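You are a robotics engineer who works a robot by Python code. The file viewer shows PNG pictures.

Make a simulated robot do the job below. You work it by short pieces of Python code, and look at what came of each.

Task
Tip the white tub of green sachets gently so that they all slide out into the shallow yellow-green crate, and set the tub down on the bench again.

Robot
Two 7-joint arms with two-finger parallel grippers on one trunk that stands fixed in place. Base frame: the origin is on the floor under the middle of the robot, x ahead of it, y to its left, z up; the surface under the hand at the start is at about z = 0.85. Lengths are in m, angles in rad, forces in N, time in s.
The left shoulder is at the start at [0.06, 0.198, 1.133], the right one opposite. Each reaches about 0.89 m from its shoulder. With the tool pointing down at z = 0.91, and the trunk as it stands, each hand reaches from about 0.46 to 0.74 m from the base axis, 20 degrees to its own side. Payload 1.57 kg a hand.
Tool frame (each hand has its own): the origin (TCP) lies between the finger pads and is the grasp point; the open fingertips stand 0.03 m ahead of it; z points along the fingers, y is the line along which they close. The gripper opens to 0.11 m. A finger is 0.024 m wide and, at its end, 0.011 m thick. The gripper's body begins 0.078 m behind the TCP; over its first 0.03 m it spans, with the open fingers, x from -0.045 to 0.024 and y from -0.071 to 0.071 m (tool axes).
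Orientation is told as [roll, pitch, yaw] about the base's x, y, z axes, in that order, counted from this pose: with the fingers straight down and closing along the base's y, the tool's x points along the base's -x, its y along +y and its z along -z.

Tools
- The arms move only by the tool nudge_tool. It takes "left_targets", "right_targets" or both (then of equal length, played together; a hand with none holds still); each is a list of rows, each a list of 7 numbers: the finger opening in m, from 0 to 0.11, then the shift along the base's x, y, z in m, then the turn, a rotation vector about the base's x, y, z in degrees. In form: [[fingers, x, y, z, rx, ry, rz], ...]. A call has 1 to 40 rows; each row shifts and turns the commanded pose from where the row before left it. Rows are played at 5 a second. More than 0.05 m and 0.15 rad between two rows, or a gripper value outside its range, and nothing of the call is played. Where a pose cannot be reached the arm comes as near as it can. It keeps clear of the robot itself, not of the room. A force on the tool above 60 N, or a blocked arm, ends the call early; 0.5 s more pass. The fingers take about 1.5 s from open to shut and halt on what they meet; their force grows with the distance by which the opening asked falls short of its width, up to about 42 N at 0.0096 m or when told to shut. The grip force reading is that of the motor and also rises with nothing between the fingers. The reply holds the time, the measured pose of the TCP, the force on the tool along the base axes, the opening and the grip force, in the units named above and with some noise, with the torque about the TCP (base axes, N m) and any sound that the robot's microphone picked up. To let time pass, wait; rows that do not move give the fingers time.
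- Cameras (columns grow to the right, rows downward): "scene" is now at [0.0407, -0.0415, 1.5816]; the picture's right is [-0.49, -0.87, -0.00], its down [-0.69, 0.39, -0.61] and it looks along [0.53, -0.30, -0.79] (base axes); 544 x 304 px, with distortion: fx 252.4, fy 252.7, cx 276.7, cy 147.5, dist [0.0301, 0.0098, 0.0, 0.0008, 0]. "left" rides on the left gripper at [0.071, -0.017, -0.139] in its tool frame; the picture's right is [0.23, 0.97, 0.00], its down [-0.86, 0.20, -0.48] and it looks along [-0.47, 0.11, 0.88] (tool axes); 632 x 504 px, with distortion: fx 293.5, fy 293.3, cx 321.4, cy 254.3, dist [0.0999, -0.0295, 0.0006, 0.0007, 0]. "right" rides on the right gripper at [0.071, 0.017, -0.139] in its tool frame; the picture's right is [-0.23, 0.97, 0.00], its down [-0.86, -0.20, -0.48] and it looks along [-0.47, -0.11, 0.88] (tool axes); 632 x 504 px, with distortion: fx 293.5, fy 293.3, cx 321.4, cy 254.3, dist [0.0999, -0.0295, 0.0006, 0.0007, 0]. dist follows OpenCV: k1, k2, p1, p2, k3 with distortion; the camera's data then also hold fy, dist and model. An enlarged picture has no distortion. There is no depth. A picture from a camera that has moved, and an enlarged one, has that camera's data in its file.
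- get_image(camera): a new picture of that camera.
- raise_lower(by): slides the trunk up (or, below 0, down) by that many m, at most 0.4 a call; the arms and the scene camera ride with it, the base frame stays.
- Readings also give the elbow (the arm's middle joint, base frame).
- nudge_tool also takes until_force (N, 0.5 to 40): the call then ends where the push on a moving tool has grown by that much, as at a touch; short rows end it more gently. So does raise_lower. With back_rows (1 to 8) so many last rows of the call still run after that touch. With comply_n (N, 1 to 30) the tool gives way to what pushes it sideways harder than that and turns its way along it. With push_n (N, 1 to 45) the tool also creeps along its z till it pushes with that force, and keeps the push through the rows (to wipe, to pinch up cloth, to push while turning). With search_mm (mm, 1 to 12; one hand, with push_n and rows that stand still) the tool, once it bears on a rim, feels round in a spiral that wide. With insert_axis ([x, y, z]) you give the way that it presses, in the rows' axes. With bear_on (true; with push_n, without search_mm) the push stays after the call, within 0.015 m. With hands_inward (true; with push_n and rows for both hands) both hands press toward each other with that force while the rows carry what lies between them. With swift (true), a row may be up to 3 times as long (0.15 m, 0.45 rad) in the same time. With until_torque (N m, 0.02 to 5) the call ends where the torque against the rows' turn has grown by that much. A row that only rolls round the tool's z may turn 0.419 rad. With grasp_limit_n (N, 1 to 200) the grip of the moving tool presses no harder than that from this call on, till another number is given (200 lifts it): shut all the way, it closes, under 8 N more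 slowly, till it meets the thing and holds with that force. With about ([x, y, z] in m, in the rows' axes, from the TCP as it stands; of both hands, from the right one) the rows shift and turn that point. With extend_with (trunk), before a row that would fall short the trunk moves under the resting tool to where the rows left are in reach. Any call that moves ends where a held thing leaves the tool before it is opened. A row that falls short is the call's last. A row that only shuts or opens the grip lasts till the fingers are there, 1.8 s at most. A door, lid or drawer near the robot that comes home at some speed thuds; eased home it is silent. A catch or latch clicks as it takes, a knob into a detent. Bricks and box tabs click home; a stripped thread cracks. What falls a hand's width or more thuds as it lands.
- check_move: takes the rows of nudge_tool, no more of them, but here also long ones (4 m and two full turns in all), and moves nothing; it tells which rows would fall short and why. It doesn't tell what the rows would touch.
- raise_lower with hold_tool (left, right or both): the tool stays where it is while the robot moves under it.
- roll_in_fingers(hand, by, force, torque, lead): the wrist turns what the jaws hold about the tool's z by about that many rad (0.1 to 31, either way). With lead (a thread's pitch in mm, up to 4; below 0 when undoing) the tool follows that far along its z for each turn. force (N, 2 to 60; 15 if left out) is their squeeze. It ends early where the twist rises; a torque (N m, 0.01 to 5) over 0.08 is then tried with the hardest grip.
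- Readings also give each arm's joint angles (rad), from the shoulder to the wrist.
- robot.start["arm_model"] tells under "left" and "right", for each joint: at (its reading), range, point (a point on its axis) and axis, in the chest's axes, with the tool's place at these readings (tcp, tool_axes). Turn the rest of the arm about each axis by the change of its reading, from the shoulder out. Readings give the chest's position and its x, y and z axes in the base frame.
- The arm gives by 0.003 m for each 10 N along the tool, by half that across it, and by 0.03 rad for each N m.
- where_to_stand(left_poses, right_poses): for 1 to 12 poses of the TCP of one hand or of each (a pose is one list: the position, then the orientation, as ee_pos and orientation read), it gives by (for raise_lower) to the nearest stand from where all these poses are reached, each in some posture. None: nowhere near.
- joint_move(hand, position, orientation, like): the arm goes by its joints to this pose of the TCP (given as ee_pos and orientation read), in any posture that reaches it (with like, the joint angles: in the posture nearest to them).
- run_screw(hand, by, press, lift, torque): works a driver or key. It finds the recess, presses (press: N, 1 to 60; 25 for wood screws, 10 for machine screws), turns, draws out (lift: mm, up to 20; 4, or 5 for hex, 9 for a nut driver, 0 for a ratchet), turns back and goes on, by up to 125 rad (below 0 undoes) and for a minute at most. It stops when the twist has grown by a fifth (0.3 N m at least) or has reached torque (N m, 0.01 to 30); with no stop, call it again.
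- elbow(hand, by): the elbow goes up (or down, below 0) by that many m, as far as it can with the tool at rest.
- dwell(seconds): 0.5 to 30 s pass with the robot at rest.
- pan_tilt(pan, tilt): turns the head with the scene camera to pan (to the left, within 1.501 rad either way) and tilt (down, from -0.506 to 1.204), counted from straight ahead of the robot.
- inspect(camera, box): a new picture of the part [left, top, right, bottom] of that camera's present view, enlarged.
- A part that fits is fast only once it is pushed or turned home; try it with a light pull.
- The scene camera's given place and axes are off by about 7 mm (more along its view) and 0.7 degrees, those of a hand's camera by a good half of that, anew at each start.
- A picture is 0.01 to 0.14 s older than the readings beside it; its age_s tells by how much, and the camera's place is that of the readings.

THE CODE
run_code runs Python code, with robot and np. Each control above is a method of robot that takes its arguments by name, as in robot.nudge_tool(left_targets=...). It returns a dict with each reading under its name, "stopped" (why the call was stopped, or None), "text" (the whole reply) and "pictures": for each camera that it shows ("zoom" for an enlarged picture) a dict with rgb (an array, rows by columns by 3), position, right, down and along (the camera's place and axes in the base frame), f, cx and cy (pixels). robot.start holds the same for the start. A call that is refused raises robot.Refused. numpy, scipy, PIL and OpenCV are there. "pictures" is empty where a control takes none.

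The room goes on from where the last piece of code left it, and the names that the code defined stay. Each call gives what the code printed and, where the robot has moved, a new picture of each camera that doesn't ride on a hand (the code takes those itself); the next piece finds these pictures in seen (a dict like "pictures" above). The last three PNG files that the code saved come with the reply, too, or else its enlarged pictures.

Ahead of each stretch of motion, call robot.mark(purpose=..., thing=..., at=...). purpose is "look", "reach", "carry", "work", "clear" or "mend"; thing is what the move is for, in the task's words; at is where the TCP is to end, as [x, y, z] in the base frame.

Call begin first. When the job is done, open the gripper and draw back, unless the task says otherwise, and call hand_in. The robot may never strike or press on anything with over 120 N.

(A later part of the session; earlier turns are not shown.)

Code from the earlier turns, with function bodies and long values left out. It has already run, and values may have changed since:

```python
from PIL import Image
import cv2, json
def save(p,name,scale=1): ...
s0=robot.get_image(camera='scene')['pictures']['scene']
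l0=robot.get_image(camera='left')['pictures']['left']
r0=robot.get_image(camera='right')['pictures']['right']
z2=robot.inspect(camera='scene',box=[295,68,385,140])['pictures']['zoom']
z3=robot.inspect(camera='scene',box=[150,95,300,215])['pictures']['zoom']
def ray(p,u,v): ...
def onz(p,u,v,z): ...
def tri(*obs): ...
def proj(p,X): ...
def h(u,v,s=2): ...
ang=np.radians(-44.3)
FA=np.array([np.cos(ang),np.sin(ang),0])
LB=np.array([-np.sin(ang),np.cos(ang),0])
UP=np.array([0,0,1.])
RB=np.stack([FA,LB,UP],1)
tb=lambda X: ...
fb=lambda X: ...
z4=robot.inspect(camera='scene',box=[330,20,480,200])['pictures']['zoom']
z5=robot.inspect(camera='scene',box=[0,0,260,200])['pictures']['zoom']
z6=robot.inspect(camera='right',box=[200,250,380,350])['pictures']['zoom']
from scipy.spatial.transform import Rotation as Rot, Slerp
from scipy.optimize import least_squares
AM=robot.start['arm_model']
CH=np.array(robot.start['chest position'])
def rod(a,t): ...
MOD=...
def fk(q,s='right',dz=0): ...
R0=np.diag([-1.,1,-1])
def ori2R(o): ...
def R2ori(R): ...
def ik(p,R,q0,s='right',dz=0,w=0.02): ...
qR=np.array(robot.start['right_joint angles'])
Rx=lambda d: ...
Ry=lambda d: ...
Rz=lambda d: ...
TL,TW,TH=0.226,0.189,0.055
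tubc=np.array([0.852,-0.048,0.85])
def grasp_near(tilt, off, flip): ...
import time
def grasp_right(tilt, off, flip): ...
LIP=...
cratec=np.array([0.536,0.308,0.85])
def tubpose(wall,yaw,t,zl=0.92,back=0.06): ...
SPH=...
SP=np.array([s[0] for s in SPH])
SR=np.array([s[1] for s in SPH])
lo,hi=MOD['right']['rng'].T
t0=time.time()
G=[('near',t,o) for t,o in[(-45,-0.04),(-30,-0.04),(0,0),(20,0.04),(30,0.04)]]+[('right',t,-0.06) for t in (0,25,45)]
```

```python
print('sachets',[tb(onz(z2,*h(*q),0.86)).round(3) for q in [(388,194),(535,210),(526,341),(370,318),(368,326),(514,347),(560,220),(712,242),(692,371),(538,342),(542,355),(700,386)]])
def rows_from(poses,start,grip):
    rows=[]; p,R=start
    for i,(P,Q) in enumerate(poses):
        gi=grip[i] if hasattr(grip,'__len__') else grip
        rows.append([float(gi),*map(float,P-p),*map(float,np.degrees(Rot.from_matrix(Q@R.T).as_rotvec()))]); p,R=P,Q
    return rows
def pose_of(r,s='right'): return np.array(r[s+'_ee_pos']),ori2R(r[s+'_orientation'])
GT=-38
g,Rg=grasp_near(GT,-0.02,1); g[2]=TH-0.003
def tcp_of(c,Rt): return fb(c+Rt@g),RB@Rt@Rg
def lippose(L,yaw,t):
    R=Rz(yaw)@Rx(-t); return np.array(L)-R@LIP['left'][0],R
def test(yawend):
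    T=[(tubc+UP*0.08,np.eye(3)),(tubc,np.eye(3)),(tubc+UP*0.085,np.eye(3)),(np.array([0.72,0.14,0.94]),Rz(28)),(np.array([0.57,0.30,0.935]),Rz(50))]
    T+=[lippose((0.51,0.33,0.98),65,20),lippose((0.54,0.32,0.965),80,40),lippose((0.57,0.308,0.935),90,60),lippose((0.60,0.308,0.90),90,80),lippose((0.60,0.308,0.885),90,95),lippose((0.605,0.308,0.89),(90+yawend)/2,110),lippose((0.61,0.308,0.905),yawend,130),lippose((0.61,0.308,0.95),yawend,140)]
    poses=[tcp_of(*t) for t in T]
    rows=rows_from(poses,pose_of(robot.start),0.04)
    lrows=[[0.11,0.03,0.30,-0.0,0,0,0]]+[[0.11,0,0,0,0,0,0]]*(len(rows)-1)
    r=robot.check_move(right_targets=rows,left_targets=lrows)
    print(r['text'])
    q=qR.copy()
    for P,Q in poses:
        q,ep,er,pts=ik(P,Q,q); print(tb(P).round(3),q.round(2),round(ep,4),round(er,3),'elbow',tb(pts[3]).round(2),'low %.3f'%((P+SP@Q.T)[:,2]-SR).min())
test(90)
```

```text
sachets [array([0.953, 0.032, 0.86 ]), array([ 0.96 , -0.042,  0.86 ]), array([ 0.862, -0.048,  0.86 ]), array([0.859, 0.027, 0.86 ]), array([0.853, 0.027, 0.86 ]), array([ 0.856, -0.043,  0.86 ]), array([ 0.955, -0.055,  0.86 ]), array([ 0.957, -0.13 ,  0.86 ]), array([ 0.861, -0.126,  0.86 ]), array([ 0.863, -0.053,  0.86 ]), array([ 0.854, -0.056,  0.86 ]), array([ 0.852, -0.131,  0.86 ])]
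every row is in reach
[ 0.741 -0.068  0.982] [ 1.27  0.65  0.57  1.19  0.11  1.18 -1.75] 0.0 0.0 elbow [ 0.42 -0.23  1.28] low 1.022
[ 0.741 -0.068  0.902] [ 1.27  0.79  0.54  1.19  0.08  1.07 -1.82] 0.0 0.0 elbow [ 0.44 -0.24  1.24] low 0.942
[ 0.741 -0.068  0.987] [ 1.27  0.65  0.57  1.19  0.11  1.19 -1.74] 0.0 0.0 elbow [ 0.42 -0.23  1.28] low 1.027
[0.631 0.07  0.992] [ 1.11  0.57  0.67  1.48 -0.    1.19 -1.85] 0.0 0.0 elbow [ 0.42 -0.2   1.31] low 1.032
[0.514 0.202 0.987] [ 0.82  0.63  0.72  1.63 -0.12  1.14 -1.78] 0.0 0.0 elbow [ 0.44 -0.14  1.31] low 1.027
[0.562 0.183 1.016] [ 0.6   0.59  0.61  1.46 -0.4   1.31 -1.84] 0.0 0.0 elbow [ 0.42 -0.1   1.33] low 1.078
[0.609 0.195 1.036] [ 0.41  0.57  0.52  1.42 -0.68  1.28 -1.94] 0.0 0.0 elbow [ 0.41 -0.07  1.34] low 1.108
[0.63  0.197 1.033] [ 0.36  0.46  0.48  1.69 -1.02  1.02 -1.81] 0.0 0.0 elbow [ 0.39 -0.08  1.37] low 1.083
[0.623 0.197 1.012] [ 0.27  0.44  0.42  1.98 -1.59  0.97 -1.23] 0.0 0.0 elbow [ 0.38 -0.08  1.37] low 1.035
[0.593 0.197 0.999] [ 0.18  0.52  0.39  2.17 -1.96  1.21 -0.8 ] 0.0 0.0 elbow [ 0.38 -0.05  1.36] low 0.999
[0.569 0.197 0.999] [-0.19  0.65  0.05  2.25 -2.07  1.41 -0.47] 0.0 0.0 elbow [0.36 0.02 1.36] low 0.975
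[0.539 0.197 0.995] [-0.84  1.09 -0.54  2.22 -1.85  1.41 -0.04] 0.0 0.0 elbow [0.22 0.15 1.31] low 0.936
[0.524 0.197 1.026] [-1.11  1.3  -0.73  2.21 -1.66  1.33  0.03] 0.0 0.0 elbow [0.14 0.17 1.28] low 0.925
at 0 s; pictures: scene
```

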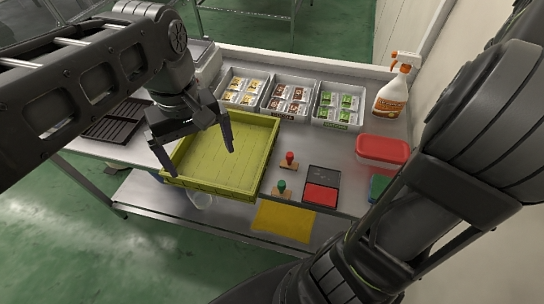

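```python
def variant(GT,yawend,dz,verbose=False):
    global g,Rg
    g,Rg=grasp_near(GT,-0.02,1); g[2]=TH-0.003
    T=[(tubc+UP*0.08,np.eye(3)),(tubc,np.eye(3)),(tubc+UP*0.085,np.eye(3)),(np.array([0.72,0.14,0.94]),Rz(28)),(np.array([0.57,0.30,0.935]),Rz(50))]
    T+=[lippose((0.51,0.33,0.98),65,20),lippose((0.54,0.32,0.965),80,40),lippose((0.57,0.308,0.935),90,60),lippose((0.60,0.308,0.90),yawend,80),lippose((0.60,0.308,0.885),yawend,95),lippose((0.61,0.308,0.89),yawend,110),lippose((0.62,0.308,0.895),yawend,120),lippose((0.63,0.308,0.905),yawend,130),lippose((0.65,0.308,0.98),yawend,130)]
    q=qR.copy(); Qs=[]
    for t in T:
        P,Q=tcp_of(*t); q,ep,er,pts=ik(P,Q,q,dz=dz); Qs.append(q)
        if verbose: print(tb(P).round(3),q.round(2),round(ep,4),round(er,3),'elbow',tb(pts[3]).round(2),'low %.3f'%((P+SP@Q.T)[:,2]-SR).min())
        if len(Qs)==13: e=tb(pts[3])
    Qs=np.array(Qs)
    print(GT,yawend,dz,'q6',Qs[:,5].round(2),'travel %.1f'%np.abs(np.diff(Qs,axis=0)).sum(),'elbow',e.round(2))
for GT in(-38,-45):
    for ye in (90,100,110):
        for dz in (0,-0.12):
            variant(GT,ye,dz)
```

```text
-38 90 0 q6 [1.18 1.07 1.19 1.19 1.14 1.31 1.28 1.02 0.97 1.21 1.41 1.41 1.36 1.25] travel 13.4 elbow [0.22 0.15 1.31]
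-38 90 -0.12 q6 [1.41 1.25 1.41 1.41 1.38 1.41 1.41 1.08 0.7  0.55 0.56 0.66 0.79 0.71] travel 16.7 elbow [0.07 0.12 1.2 ]
-38 100 0 q6 [1.18 1.07 1.19 1.19 1.14 1.31 1.28 1.02 0.81 1.05 1.37 1.41 1.41 1.26] travel 14.3 elbow [0.25 0.14 1.31]
-38 100 -0.12 q6 [1.41 1.25 1.41 1.41 1.38 1.41 1.41 1.08 0.6  0.59 0.84 1.02 1.22 1.13] travel 17.5 elbow [0.21 0.05 1.28]
-38 110 0 q6 [1.18 1.07 1.19 1.19 1.14 1.31 1.28 1.02 0.64 0.87 1.25 1.41 1.41 1.24] travel 16.1 elbow [0.25 0.15 1.3 ]
-38 110 -0.12 q6 [1.41 1.25 1.41 1.41 1.38 1.41 1.41 1.08 0.5  0.53 0.82 1.07 1.32 1.15] travel 17.8 elbow [ 0.28 -0.    1.29]
-45 90 0 q6 [1.22 1.12 1.23 1.24 1.19 1.38 1.36 1.09 0.92 1.07 1.32 1.4  1.39 1.27] travel 13.4 elbow [0.27 0.11 1.34]
-45 90 -0.12 q6 [1.41 1.27 1.41 1.41 1.4  1.41 1.41 1.22 0.86 0.82 0.94 1.04 1.16 1.17] travel 15.4 elbow [0.2  0.04 1.29]
-45 100 0 q6 [1.22 1.12 1.23 1.24 1.19 1.38 1.36 1.09 0.78 0.9  1.23 1.41 1.41 1.27] travel 14.1 elbow [0.3  0.09 1.35]
-45 100 -0.12 q6 [1.41 1.27 1.41 1.41 1.4  1.41 1.41 1.22 0.76 0.69 0.87 1.03 1.22 1.16] travel 16.1 elbow [ 0.25 -0.01  1.3 ]
-45 110 0 q6 [1.22 1.12 1.23 1.24 1.19 1.38 1.36 1.09 0.65 0.73 1.07 1.34 1.41 1.22] travel 15.4 elbow [0.32 0.07 1.35]
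-45 110 -0.12 q6 [1.41 1.27 1.41 1.41 1.4  1.41 1.41 1.22 0.67 0.52 0.71 0.92 1.18 1.01] travel 17.0 elbow [ 0.29 -0.06  1.3 ]
at 0 s; pictures: none, as the robot has not moved
```

```python
GT=-42
g,Rg=grasp_near(GT,-0.02,1); g[2]=TH-0.003
Pg,Qg=tcp_of(tubc,np.eye(3))
cur=pose_of(robot.start); curL=pose_of(robot.start,'left')
ease=lambda s: s*s*(3-2*s)
sl=Slerp([0,1],Rot.from_matrix([cur[1],Qg]))
A=tb(cur[0]); M=np.array([0.70,-0.11,1.06]); C=np.array([0.60,-0.16,1.14])
N=12; poses=[]; lposes=[]
Lend=np.array([0.41,0.26,1.16])
for i in range(1,N+1):
    s=ease(i/N)
    P=(1-s)**2*A+2*s*(1-s)*C+s*s*M
    poses.append((fb(P),sl(0.72*s**1.2).as_matrix()))
    lposes.append((curL[0]+(Lend-curL[0])*s,curL[1]))
print('min b',[round(((P+SP@Q.T)@LB-SR).min(),3) for P,Q in [cur]+poses])
rows=rows_from(poses,cur,np.linspace(0.104,0.05,N)); lrows=rows_from(lposes,curL,0.11)
c=robot.check_move(right_targets=rows,left_targets=lrows); print(c['text'],list(c.keys()))
def show(r):
    print('stopped',r['stopped']); print(r['text']); print('bench tcp',tb(r['right_ee_pos']),'elbow',tb(r['right_elbow']))
if 'every row' in c['text']:
    robot.mark(purpose='reach',thing='white tub of green sachets',at=[float(x) for x in Pg])
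    r=robot.nudge_tool(right_targets=rows,left_targets=lrows); cur=poses[-1]; show(r)
    print('cmd',cur[0],R2ori(cur[1]))
    r1=robot.get_image(camera='right')['pictures']['right']; save(r1,'r1.png',2)
    s1=robot.get_image(camera='scene')['pictures']['scene']; save(s1,'s1.png',2)
```

```text
min b [np.float64(-0.352), np.float64(-0.348), np.float64(-0.339), np.float64(-0.327), np.float64(-0.314), np.float64(-0.302), np.float64(-0.292), np.float64(-0.284), np.float64(-0.278), np.float64(-0.279), np.float64(-0.281), np.float64(-0.282), np.float64(-0.283)]
every row is in reach ['stopped', 'text', 'every row is in reach', 'pictures']
stopped None
time_s: 3.5
left_ee_pos: [0.4106, 0.2634, 1.1585]
left_orientation: [-0.001, 0.001, 0.0]
left_contact_force: [-0.4, 0.0, -0.2]
left_moment: [-0.04, 0.0, -0.01]
left_width: 0.11
left_gripper_force: 0.0
left_joint angles: [-0.545, -0.073, -0.431, 1.848, -0.384, 1.412, 0.187]
left_elbow: [0.0772, 0.3097, 1.4242]
right_ee_pos: [0.4225, -0.5656, 1.0602]
right_orientation: [0.063, -0.531, 0.543]
right_contact_force: [0.1, -0.4, 0.3]
right_moment: [-0.01, -0.02, 0.01]
right_width: 0.0502
right_gripper_force: 0.1
right_joint angles: [1.339, 0.3, 0.497, 1.426, 0.185, 1.189, -1.56]
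right_elbow: [0.1049, -0.4032, 1.3621]
left joints allow a turn about the tool's z of: [3.142, -2.793]
right joints allow a turn about the tool's z of: [4.712, -2.094]
trunk travel left (down, up): [-0.581, 0.009]
chest position: [0.0014, -0.001, 1.1334]
chest axes: [[1.0, 0.0, -0.0009], [0.0, 1.0, 0.0007], [0.0009, -0.0007, 1.0]]
head pan, tilt: [-0.517, 0.909]
bench tcp [ 0.6974 -0.1097  1.0602] elbow [ 0.3567 -0.2153  1.3621]
cmd [ 0.4242 -0.5676  1.06  ] [ 0.0703 -0.5306  0.5423]
at 4 s; pictures: scene, r1.png, s1.png
```

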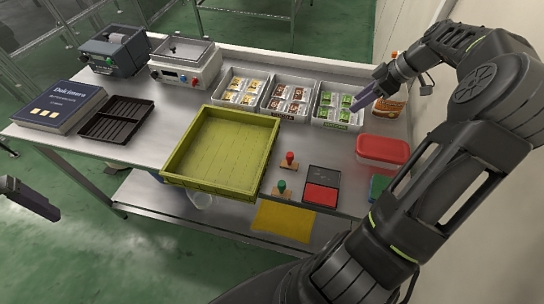

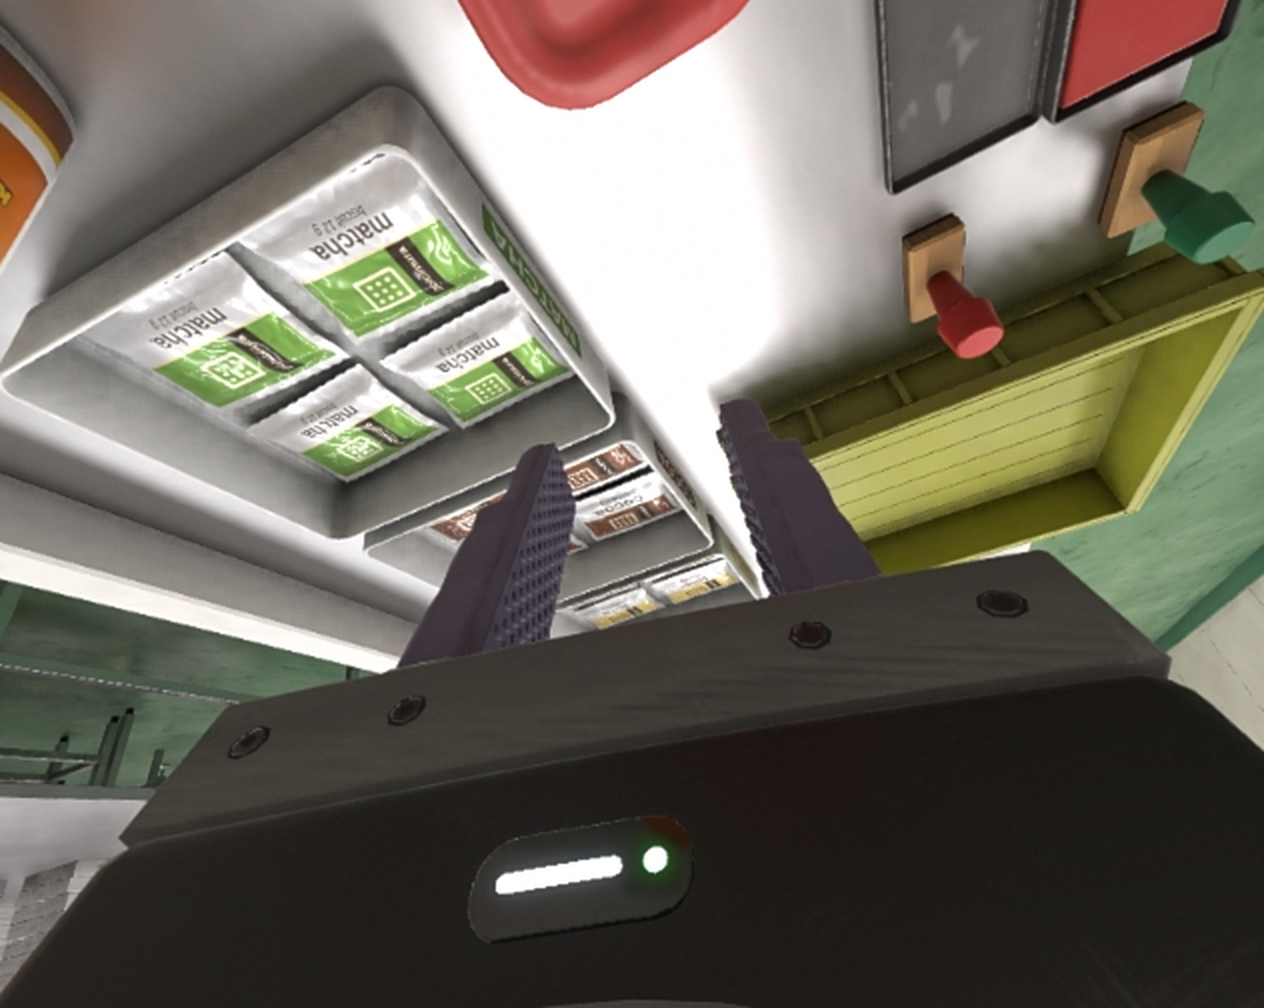

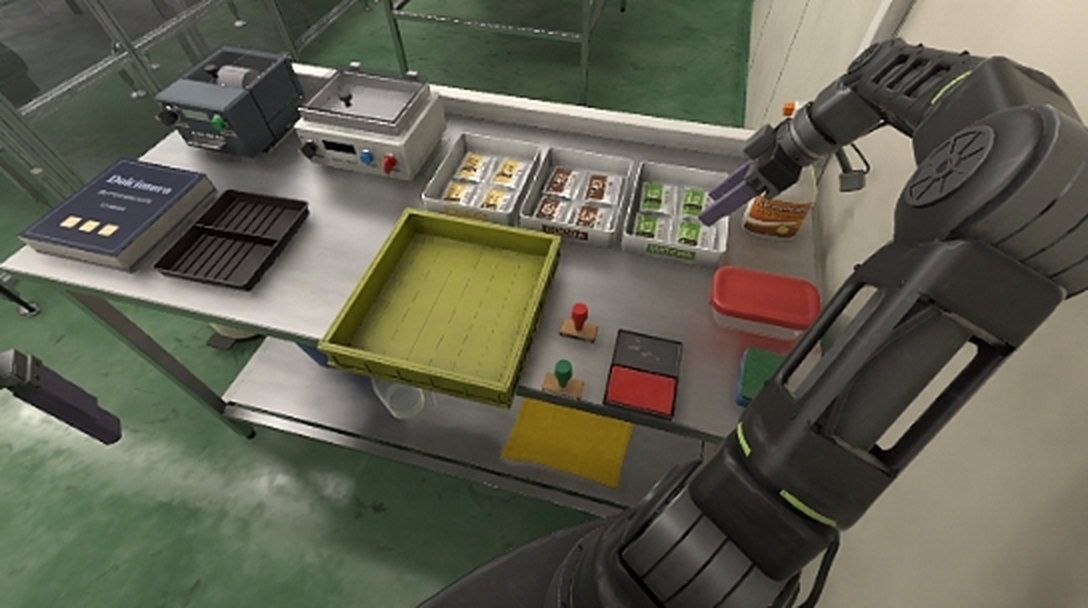

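```python
z7=robot.inspect(camera='scene',box=[150,95,300,215])['pictures']['zoom']
def T3(name,*o):
    X,e=tri(*o); print(name,tb(X),e); return tb(X)
T3('rim NR',(z2,*h(738,497)),(r1,*h(394,139)))
T3('rim NL',(z2,*h(298,415)),(r1,*h(620,423)))
T3('rim FL',(z2,*h(378,103)),(r1,*h(340,543)))
T3('rim FR',(z2,*h(767,165)),(r1,*h(-10,384)))
T3('bot NR',(z2,*h(715,567)),(r1,*h(396,79)))
T3('label TR',(z2,*h(616,494)),(r1,*h(483,226)))
T3('label BR',(z2,*h(606,530)),(r1,*h(483,203)))
T3('label TL',(z2,*h(406,457)),(r1,*h(582,362)))
T3('logo NR',(z2,*h(581,412)),(r1,*h(384,290)))
T3('logo NL',(z2,*h(400,382)),(r1,*h(488,391)))
T3('logo FR',(z2,*h(601,268)),(r1,*h(234,372)))
T3('logo FL',(z2,*h(431,242)),(r1,*h(357,451)))
T3('red stamp',(z3,*h(875,302)),(r1,*h(978,340)))
T3('green stamp',(z3,*h(832,448)),(r1,*h(1226,243)))
T3('crate NL',(z3,*h(204,402)),(r1,*h(1137,514)))
T3('ink FL',(z3,*h(975,356)),(r1,*h(892,193)))
def overlay(p,polys,name,s=2):
    im=cv2.resize(np.asarray(p['rgb']).astype(np.uint8),None,fx=s,fy=s,interpolation=cv2.INTER_CUBIC)
    for poly in polys:
        poly=np.array(poly)
        for i in range(len(poly)):
            X=np.array([fb(poly[i]+(poly[(i+1)%len(poly)]-poly[i])*t) for t in np.linspace(0,1,20)])
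            d=X-p['position']; X=X[(d@p['along'])/np.linalg.norm(d,axis=1)>0.55]
            if len(X)<2: continue
            uv=(proj(p,X)+0.5)*s-0.5
            cv2.polylines(im,[np.round(uv).astype(np.int32)],False,(255,0,255),1,cv2.LINE_AA)
    Image.fromarray(im).save(name)
rect=lambda a0,a1,b0,b1,z:[(a0,b0,z),(a1,b0,z),(a1,b1,z),(a0,b1,z)]
polys=[rect(.739,.965,-.143,.046,.905),rect(.741,.963,-.141,.044,.85),rect(.373,.699,.153,.462,.91)]
overlay(r1,polys,'o1.png'); overlay(z7,polys,'o2.png')
```

```text
rim NR [ 0.7558 -0.1457  0.8886] [0.0002, 0.0002]
rim NL [0.7548 0.0475 0.8907] [0.0004, 0.0004]
rim FL [0.9894 0.0469 0.8894] [0.0019, 0.0019]
rim FR [ 0.9856 -0.1474  0.8913] [0.0012, 0.0012]
bot NR [ 0.7552 -0.1469  0.8439] [0.0008, 0.0008]
label TR [ 0.7529 -0.0964  0.8784] [0.001, 0.001]
label BR [ 0.7521 -0.0959  0.8576] [0.0006, 0.0006]
label TL [ 0.7535 -0.0027  0.879 ] [0.0009, 0.0009]
logo NR [ 0.8293 -0.0791  0.8513] [0.0004, 0.0004]
logo NL [0.8271 0.0072 0.8539] [0.0013, 0.0013]
logo FR [ 0.9379 -0.0788  0.8498] [0.0012, 0.0012]
logo FL [0.9361 0.0068 0.8516] [0.0028, 0.0028]
red stamp [0.5447 0.0826 0.9136] [0.0004, 0.0004]
green stamp [0.4326 0.0828 0.9162] [0.0005, 0.0005]
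crate NL [0.377  0.4686 0.9037] [0.0038, 0.0038]
ink FL [0.5645 0.0148 0.8493] [0.0003, 0.0003]
at 4 s; pictures: o1.png, o2.png
```

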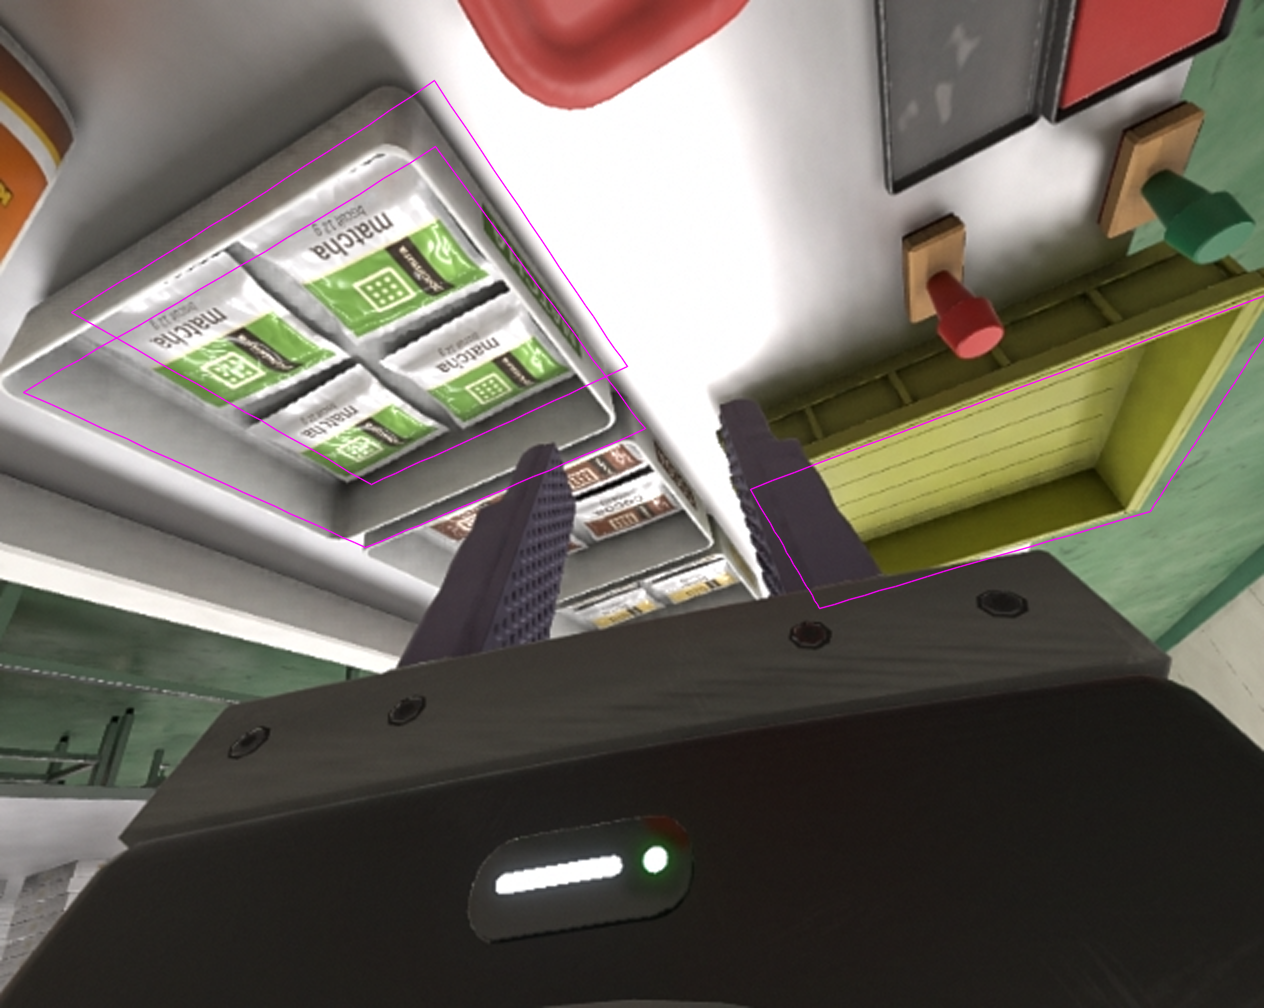

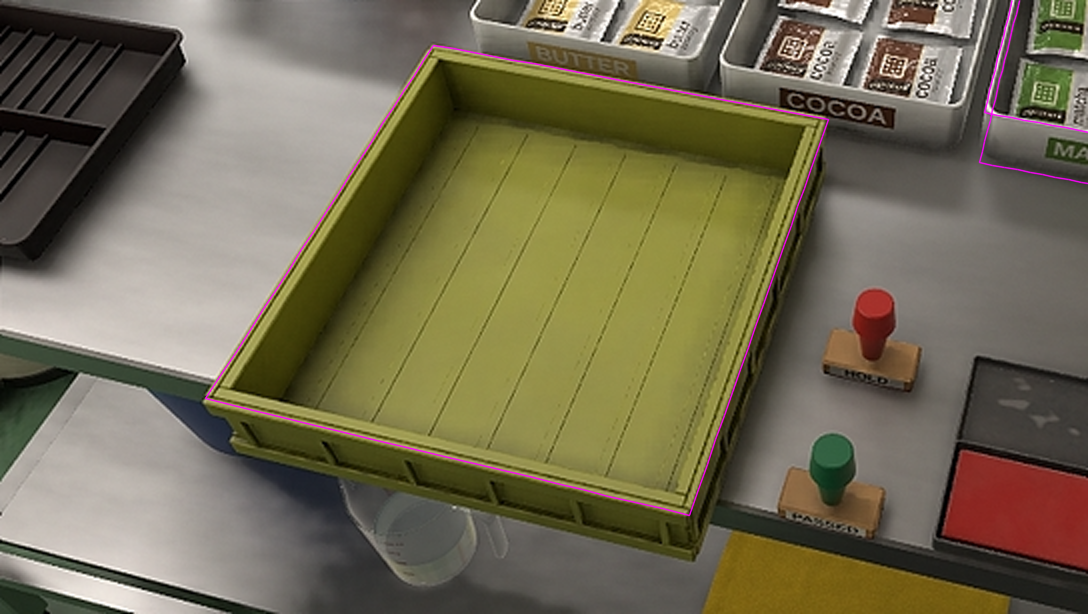

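```python
TL,TW,TH=0.231,0.193,0.048
tubc=np.array([0.752+TL/2,-0.049,0.846])
def line(start,end,N,e=ease):
    sl=Slerp([0,1],Rot.from_matrix([start[1],end[1]]))
    return [(start[0]+(end[0]-start[0])*e(i/N),sl(min(1,e(i/N))).as_matrix()) for i in range(1,N+1)]
pre=(fb([0.754,-0.092,0.955]),Qg)
poses=line(cur,pre,8)
robot.mark(purpose='reach',thing='white tub of green sachets',at=[float(x) for x in fb([0.754,-0.069,0.893])])
r=robot.nudge_tool(right_targets=rows_from(poses,cur,np.linspace(0.05,0.036,8))); cur=poses[-1]; show(r)
print('cmd',cur[0],R2ori(cur[1]))
r2=robot.get_image(camera='right')['pictures']['right']
polys=[rect(.754,.987,-.146,.047,.89),rect(.754,.987,-.146,.047,.843)]
overlay(r2,polys,'o1.png'); save(r2,'r2.png',2)
z8=robot.inspect(camera='scene',box=[300,60,450,170])['pictures']['zoom']; save(z8,'z8.png',2)
```

```text
stopped None
time_s: 5.5
left_ee_pos: [0.4109, 0.263, 1.1585]
left_orientation: [0.001, 0.001, 0.0]
left_contact_force: [-0.3, 0.5, 0.1]
left_moment: [0.03, 0.02, 0.0]
left_width: 0.11
left_gripper_force: 0.0
left_joint angles: [-0.545, -0.073, -0.431, 1.848, -0.384, 1.412, 0.187]
left_elbow: [0.078, 0.3116, 1.4187]
right_ee_pos: [0.4752, -0.5926, 0.9553]
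right_orientation: [0.004, -0.732, 0.793]
right_contact_force: [0.0, 0.0, 0.0]
right_moment: [0.0, 0.0, 0.01]
right_width: 0.0358
right_gripper_force: 0.1
right_joint angles: [1.288, 0.756, 0.52, 1.07, 0.173, 1.246, -1.848]
right_elbow: [0.1412, -0.4748, 1.2516]
right joints allow a turn about the tool's z of: [5.061, -1.571]
trunk travel left (down, up): [-0.581, 0.009]
chest position: [0.0017, -0.0014, 1.1334]
chest axes: [[1.0, 0.0, -0.0011], [0.0, 1.0, 0.0011], [0.0011, -0.0011, 1.0]]
head pan, tilt: [-0.517, 0.909]
bench tcp [ 0.754  -0.0922  0.9553] elbow [ 0.4327 -0.2412  1.2516]
cmd [ 0.4754 -0.5924  0.955 ] [-0.     -0.733   0.7976]
at 6 s; pictures: scene, o1.png, r2.png, z8.png
```

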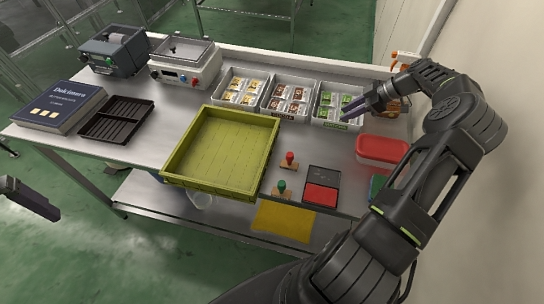

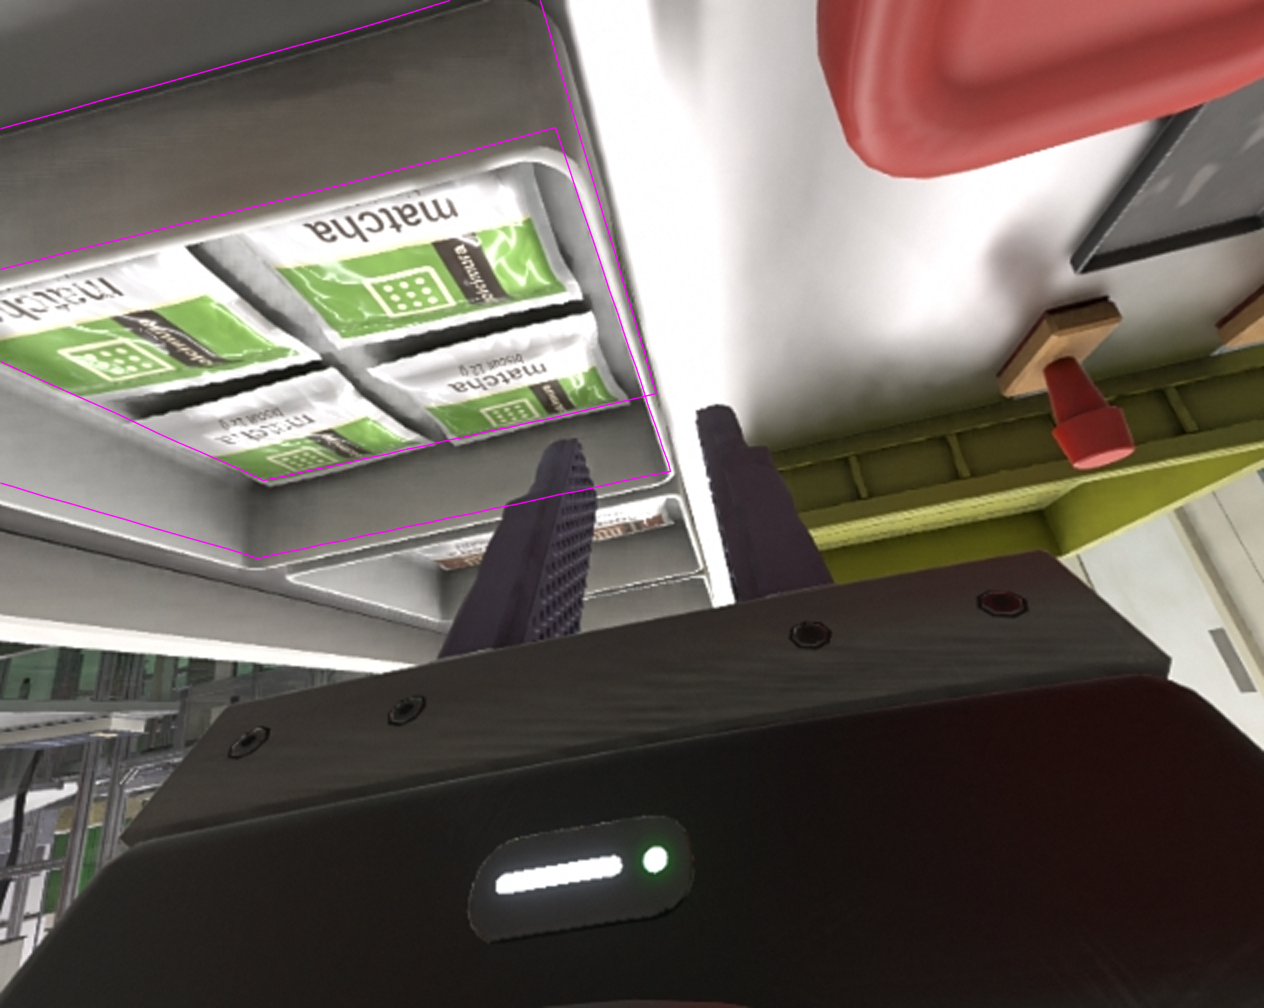

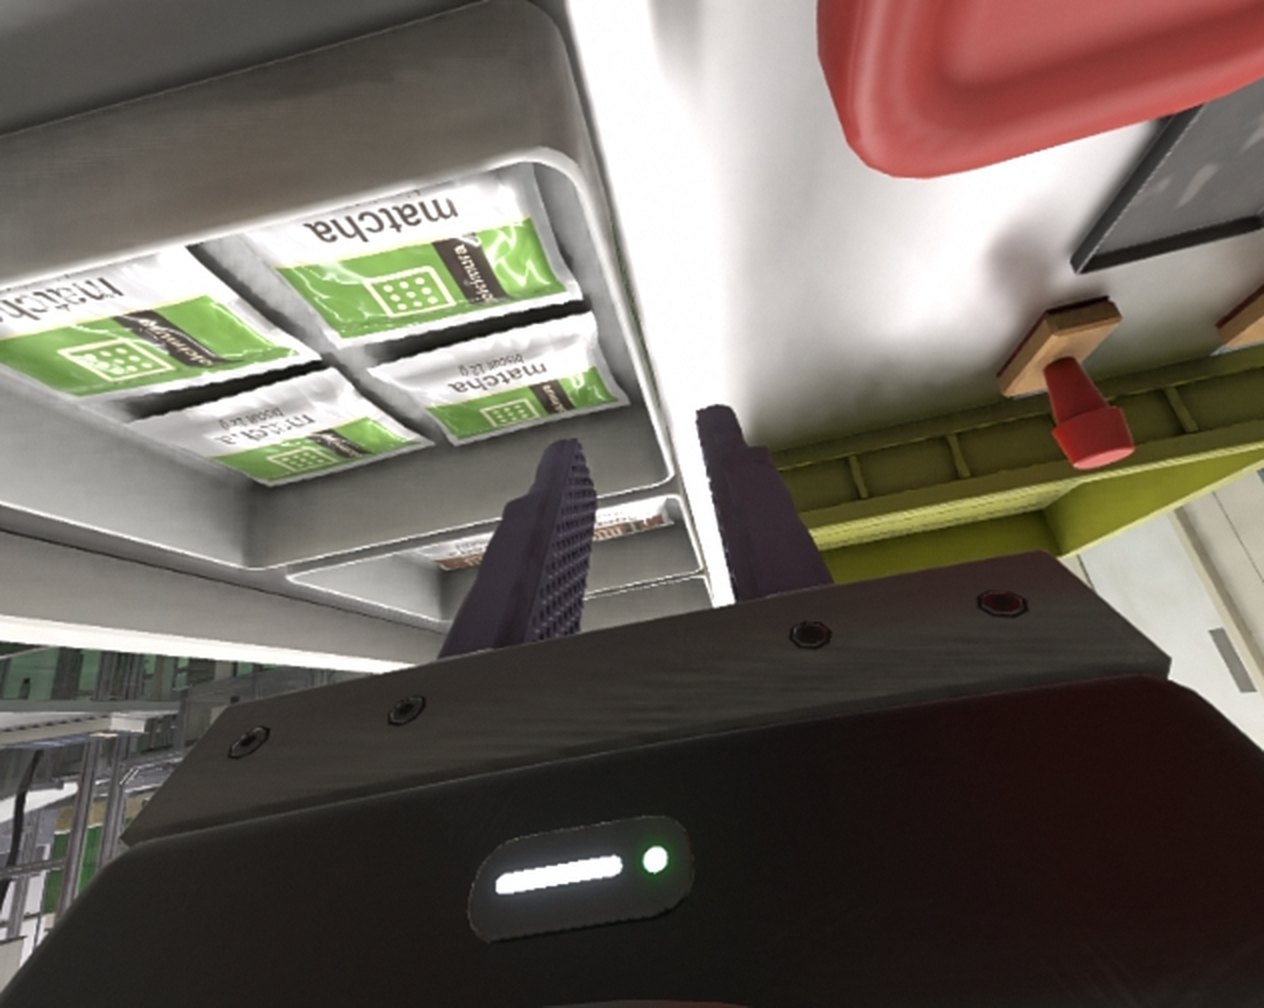

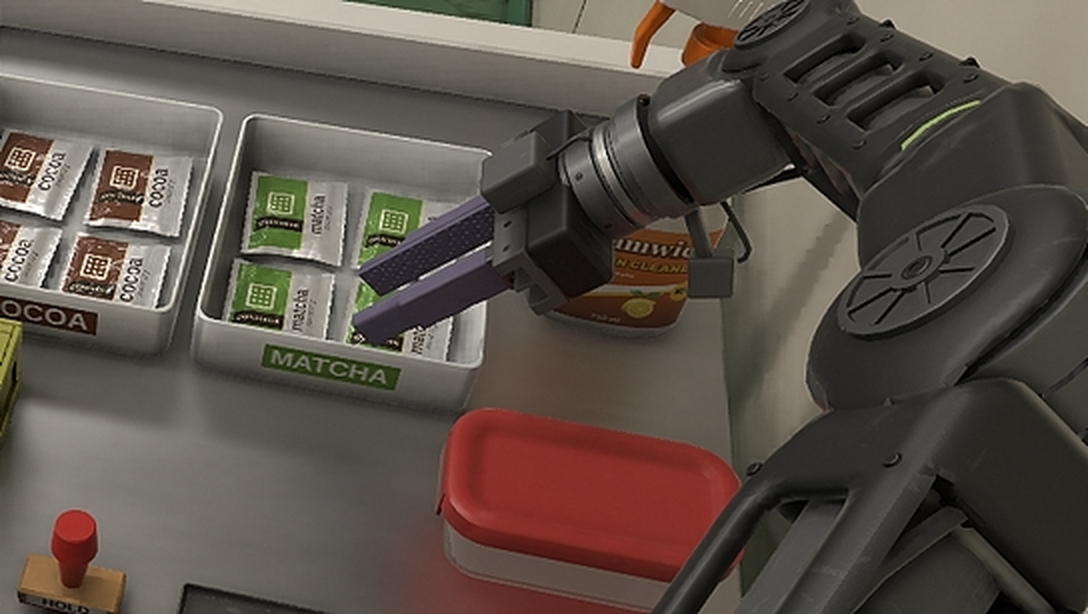

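```python
for nm,a,b,c in [('logo NR',(581,412),(384,290),(411,292)),('logo NL',(400,382),(488,391),(511,413)),('logo FR',(601,268),(234,372),(113,359)),('logo FL',(431,242),(357,451),(303,459)),('rim NR',(738,497),(394,139),(566,139)),('rim NL',(298,415),(620,423),(677,480)),('rim FL',(378,103),(340,543),(254,573))]:
    T3(nm+' hh',(r1,*h(*b)),(r2,*h(*c))); T3(nm+' all',(z2,*h(*a)),(r1,*h(*b)),(r2,*h(*c)))
T3('red stamp',(r1,*h(978,340)),(r2,*h(1103,458)))
T3('ink FL',(r1,*h(892,193)),(r2,*h(1077,272)))
P,Q=pose_of(r)
tips=np.array([[x,y,0.03] for y in(-0.018,0.018) for x in(0.012,-0.012)])
print((proj(r2,P+tips@Q.T)+.5)*2-.5); print((proj(z8,P+tips@Q.T)+.5)*2-.5)
for z in (0.89,0.895,0.9):
    print(z,'near rim',[tb(onz(r2,*h(*q),z)).round(4) for q in [(588,215),(628,338),(668,462)]])
for z in (0.9,0.91,0.92):
    print(z,'red lid r2',[tb(onz(r2,*h(*q),z)).round(3) for q in [(818,50),(925,178),(1250,85)]],'scene',[tb(onz(z8,*h(*q),z)).round(3) for q in [(500,408),(700,443),(444,470)]])
polys=[rect(.753,.985,-.145,.046,.895),rect(.753,.985,-.145,.046,.846),[tb(x) for x in (P+tips[[0,1,3,2]]@Q.T)]]
overlay(r2,polys,'o1.png'); overlay(z8,polys,'o2.png')
```

```text
logo NR hh [ 0.8205 -0.0869  0.8652] [0.0002, 0.0002]
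logo NR all [ 0.8259 -0.0794  0.8556] [0.0009, 0.0023, 0.0017]
logo NL hh [ 0.8211 -0.0014  0.8651] [0.0007, 0.0007]
logo NL all [0.8242 0.0064 0.8578] [0.002, 0.0024, 0.0019]
logo FR hh [ 0.9277 -0.0852  0.8629] [0.0006, 0.0006]
logo FR all [ 0.9352 -0.0793  0.8542] [0.0029, 0.0011, 0.0029]
logo FL hh [ 0.9239 -0.0038  0.8668] [0.001, 0.001]
logo FL all [0.9312 0.0056 0.8574] [0.0041, 0.0032, 0.0028]
rim NR hh [ 0.7518 -0.1493  0.8987] [0.0004, 0.0004]
rim NR all [ 0.7531 -0.1456  0.8922] [0.0009, 0.0018, 0.0013]
rim NL hh [0.7513 0.0372 0.9001] [0.0003, 0.0003]
rim NL all [0.7524 0.0465 0.8942] [0.0014, 0.0024, 0.0021]
rim FL hh [0.9742 0.0322 0.9042] [0.0008, 0.0008]
rim FL all [0.9851 0.0449 0.8952] [0.0043, 0.0022, 0.0043]
red stamp [0.5482 0.0724 0.9208] [0.0002, 0.0002]
ink FL [0.5666 0.0086 0.8563] [0.0, 0.0]
[[578.5036 428.6657]
 [599.2085 496.7928]
 [694.9151 402.805 ]
 [708.824  474.0555]]
[[397.1841 296.4741]
 [374.8666 273.6788]
 [392.1382 334.6772]
 [369.2333 311.7565]]
0.89 near rim [array([ 0.7531, -0.1226,  0.89  ]), array([ 0.7532, -0.071 ,  0.89  ]), array([0.7538, 0.0355, 0.89  ])]
0.895 near rim [array([ 0.7525, -0.1273,  0.895 ]), array([ 0.7526, -0.0778,  0.895 ]), array([0.7531, 0.0243, 0.895 ])]
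0.9 near rim [array([ 0.7519, -0.132 ,  0.9   ]), array([ 0.752 , -0.0846,  0.9   ]), array([0.7525, 0.013 , 0.9   ])]
0.9 red lid r2 [array([ 0.702, -0.153,  0.9  ]), array([ 0.673, -0.116,  0.9  ]), array([ 0.607, -0.116,  0.9  ])] scene [array([ 0.714, -0.157,  0.9  ]), array([ 0.716, -0.279,  0.9  ]), array([ 0.653, -0.126,  0.9  ])]
0.91 red lid r2 [array([ 0.705, -0.16 ,  0.91 ]), array([ 0.679, -0.127,  0.91 ]), array([ 0.619, -0.127,  0.91 ])] scene [array([ 0.704, -0.154,  0.91 ]), array([ 0.706, -0.275,  0.91 ]), array([ 0.645, -0.124,  0.91 ])]
0.92 red lid r2 [array([ 0.709, -0.168,  0.92 ]), array([ 0.685, -0.137,  0.92 ]), array([ 0.631, -0.138,  0.92 ])] scene [array([ 0.695, -0.152,  0.92 ]), array([ 0.697, -0.271,  0.92 ]), array([ 0.636, -0.122,  0.92 ])]
at 6 s; pictures: o1.png, o2.png
```

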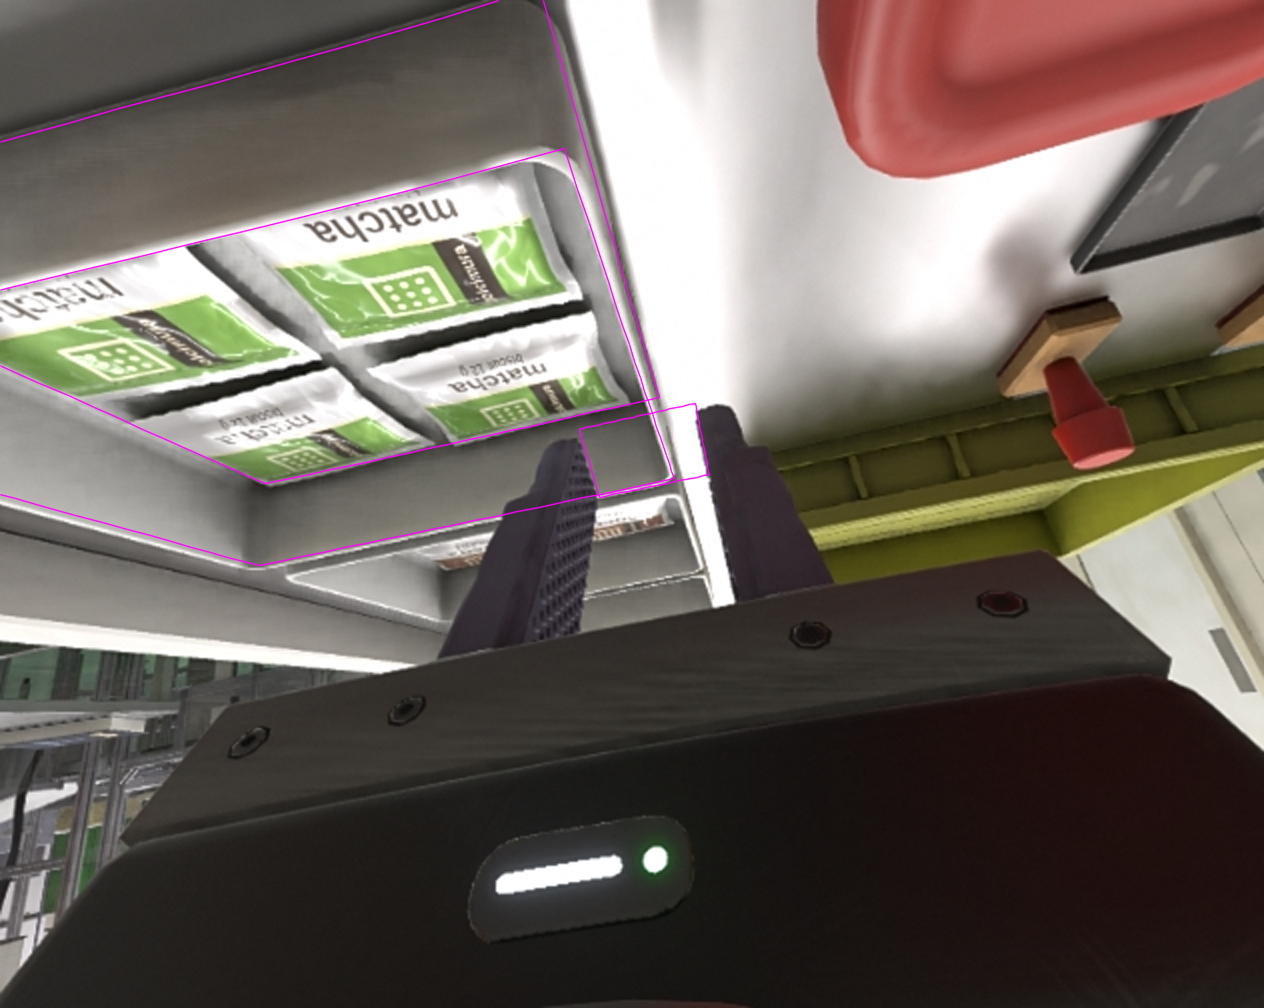

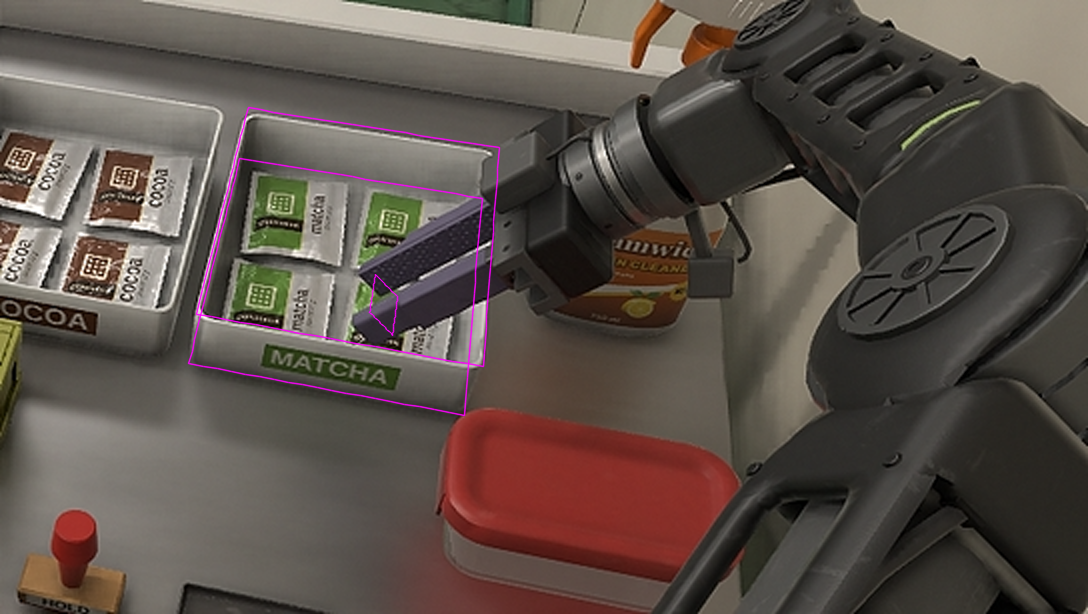

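```python
TL,TW,TH=0.226,0.188,0.049
tubc=np.array([0.7515+TL/2,-0.056,0.85])
Pg=fb([0.7527,-0.075,0.897])
g=tb(Pg)-tubc
poses=line(cur,(Pg,Qg),7)
rows=rows_from(poses,cur,np.linspace(0.036,0.024,7))+[[0,0,0,0,0,0,0]]
robot.mark(purpose='reach',thing='white tub of green sachets',at=[float(x) for x in Pg])
r=robot.nudge_tool(right_targets=rows); cur=poses[-1]; show(r)
print('cmd',cur[0],R2ori(cur[1]))
r3=robot.get_image(camera='right')['pictures']['right']; save(r3,'r3.png',2)
z9=robot.inspect(camera='scene',box=[300,60,450,170])['pictures']['zoom']; save(z9,'z9.png',2)
```

```text
stopped None
time_s: 7.9
left_ee_pos: [0.4109, 0.2631, 1.1585]
left_orientation: [0.001, 0.001, 0.0]
left_contact_force: [-0.4, 0.0, 0.7]
left_moment: [0.02, 0.0, 0.01]
left_width: 0.11
left_gripper_force: 0.2
left_joint angles: [-0.545, -0.073, -0.431, 1.848, -0.384, 1.412, 0.187]
left_elbow: [0.0785, 0.3121, 1.4205]
right_ee_pos: [0.4845, -0.5787, 0.8976]
right_orientation: [0.001, -0.736, 0.795]
right_contact_force: [-0.2, 0.3, -0.1]
right_moment: [-0.01, 0.0, 0.01]
right_width: 0.0027
right_gripper_force: 41.3
right_joint angles: [1.272, 0.846, 0.506, 1.098, 0.161, 1.138, -1.892]
right_elbow: [0.1523, -0.479, 1.223]
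right joints allow a turn about the tool's z of: [5.236, -1.396]
trunk travel left (down, up): [-0.581, 0.009]
chest position: [0.0017, -0.0014, 1.1334]
chest axes: [[1.0, 0.0, -0.0011], [0.0, 1.0, 0.001], [0.0011, -0.001, 1.0]]
head pan, tilt: [-0.517, 0.909]
bench tcp [ 0.7509 -0.0758  0.8976] elbow [ 0.4435 -0.2364  1.223 ]
cmd [ 0.4863 -0.5794  0.897 ] [ 0.     -0.733   0.7976]
at 8 s; pictures: scene, r3.png, z9.png
```

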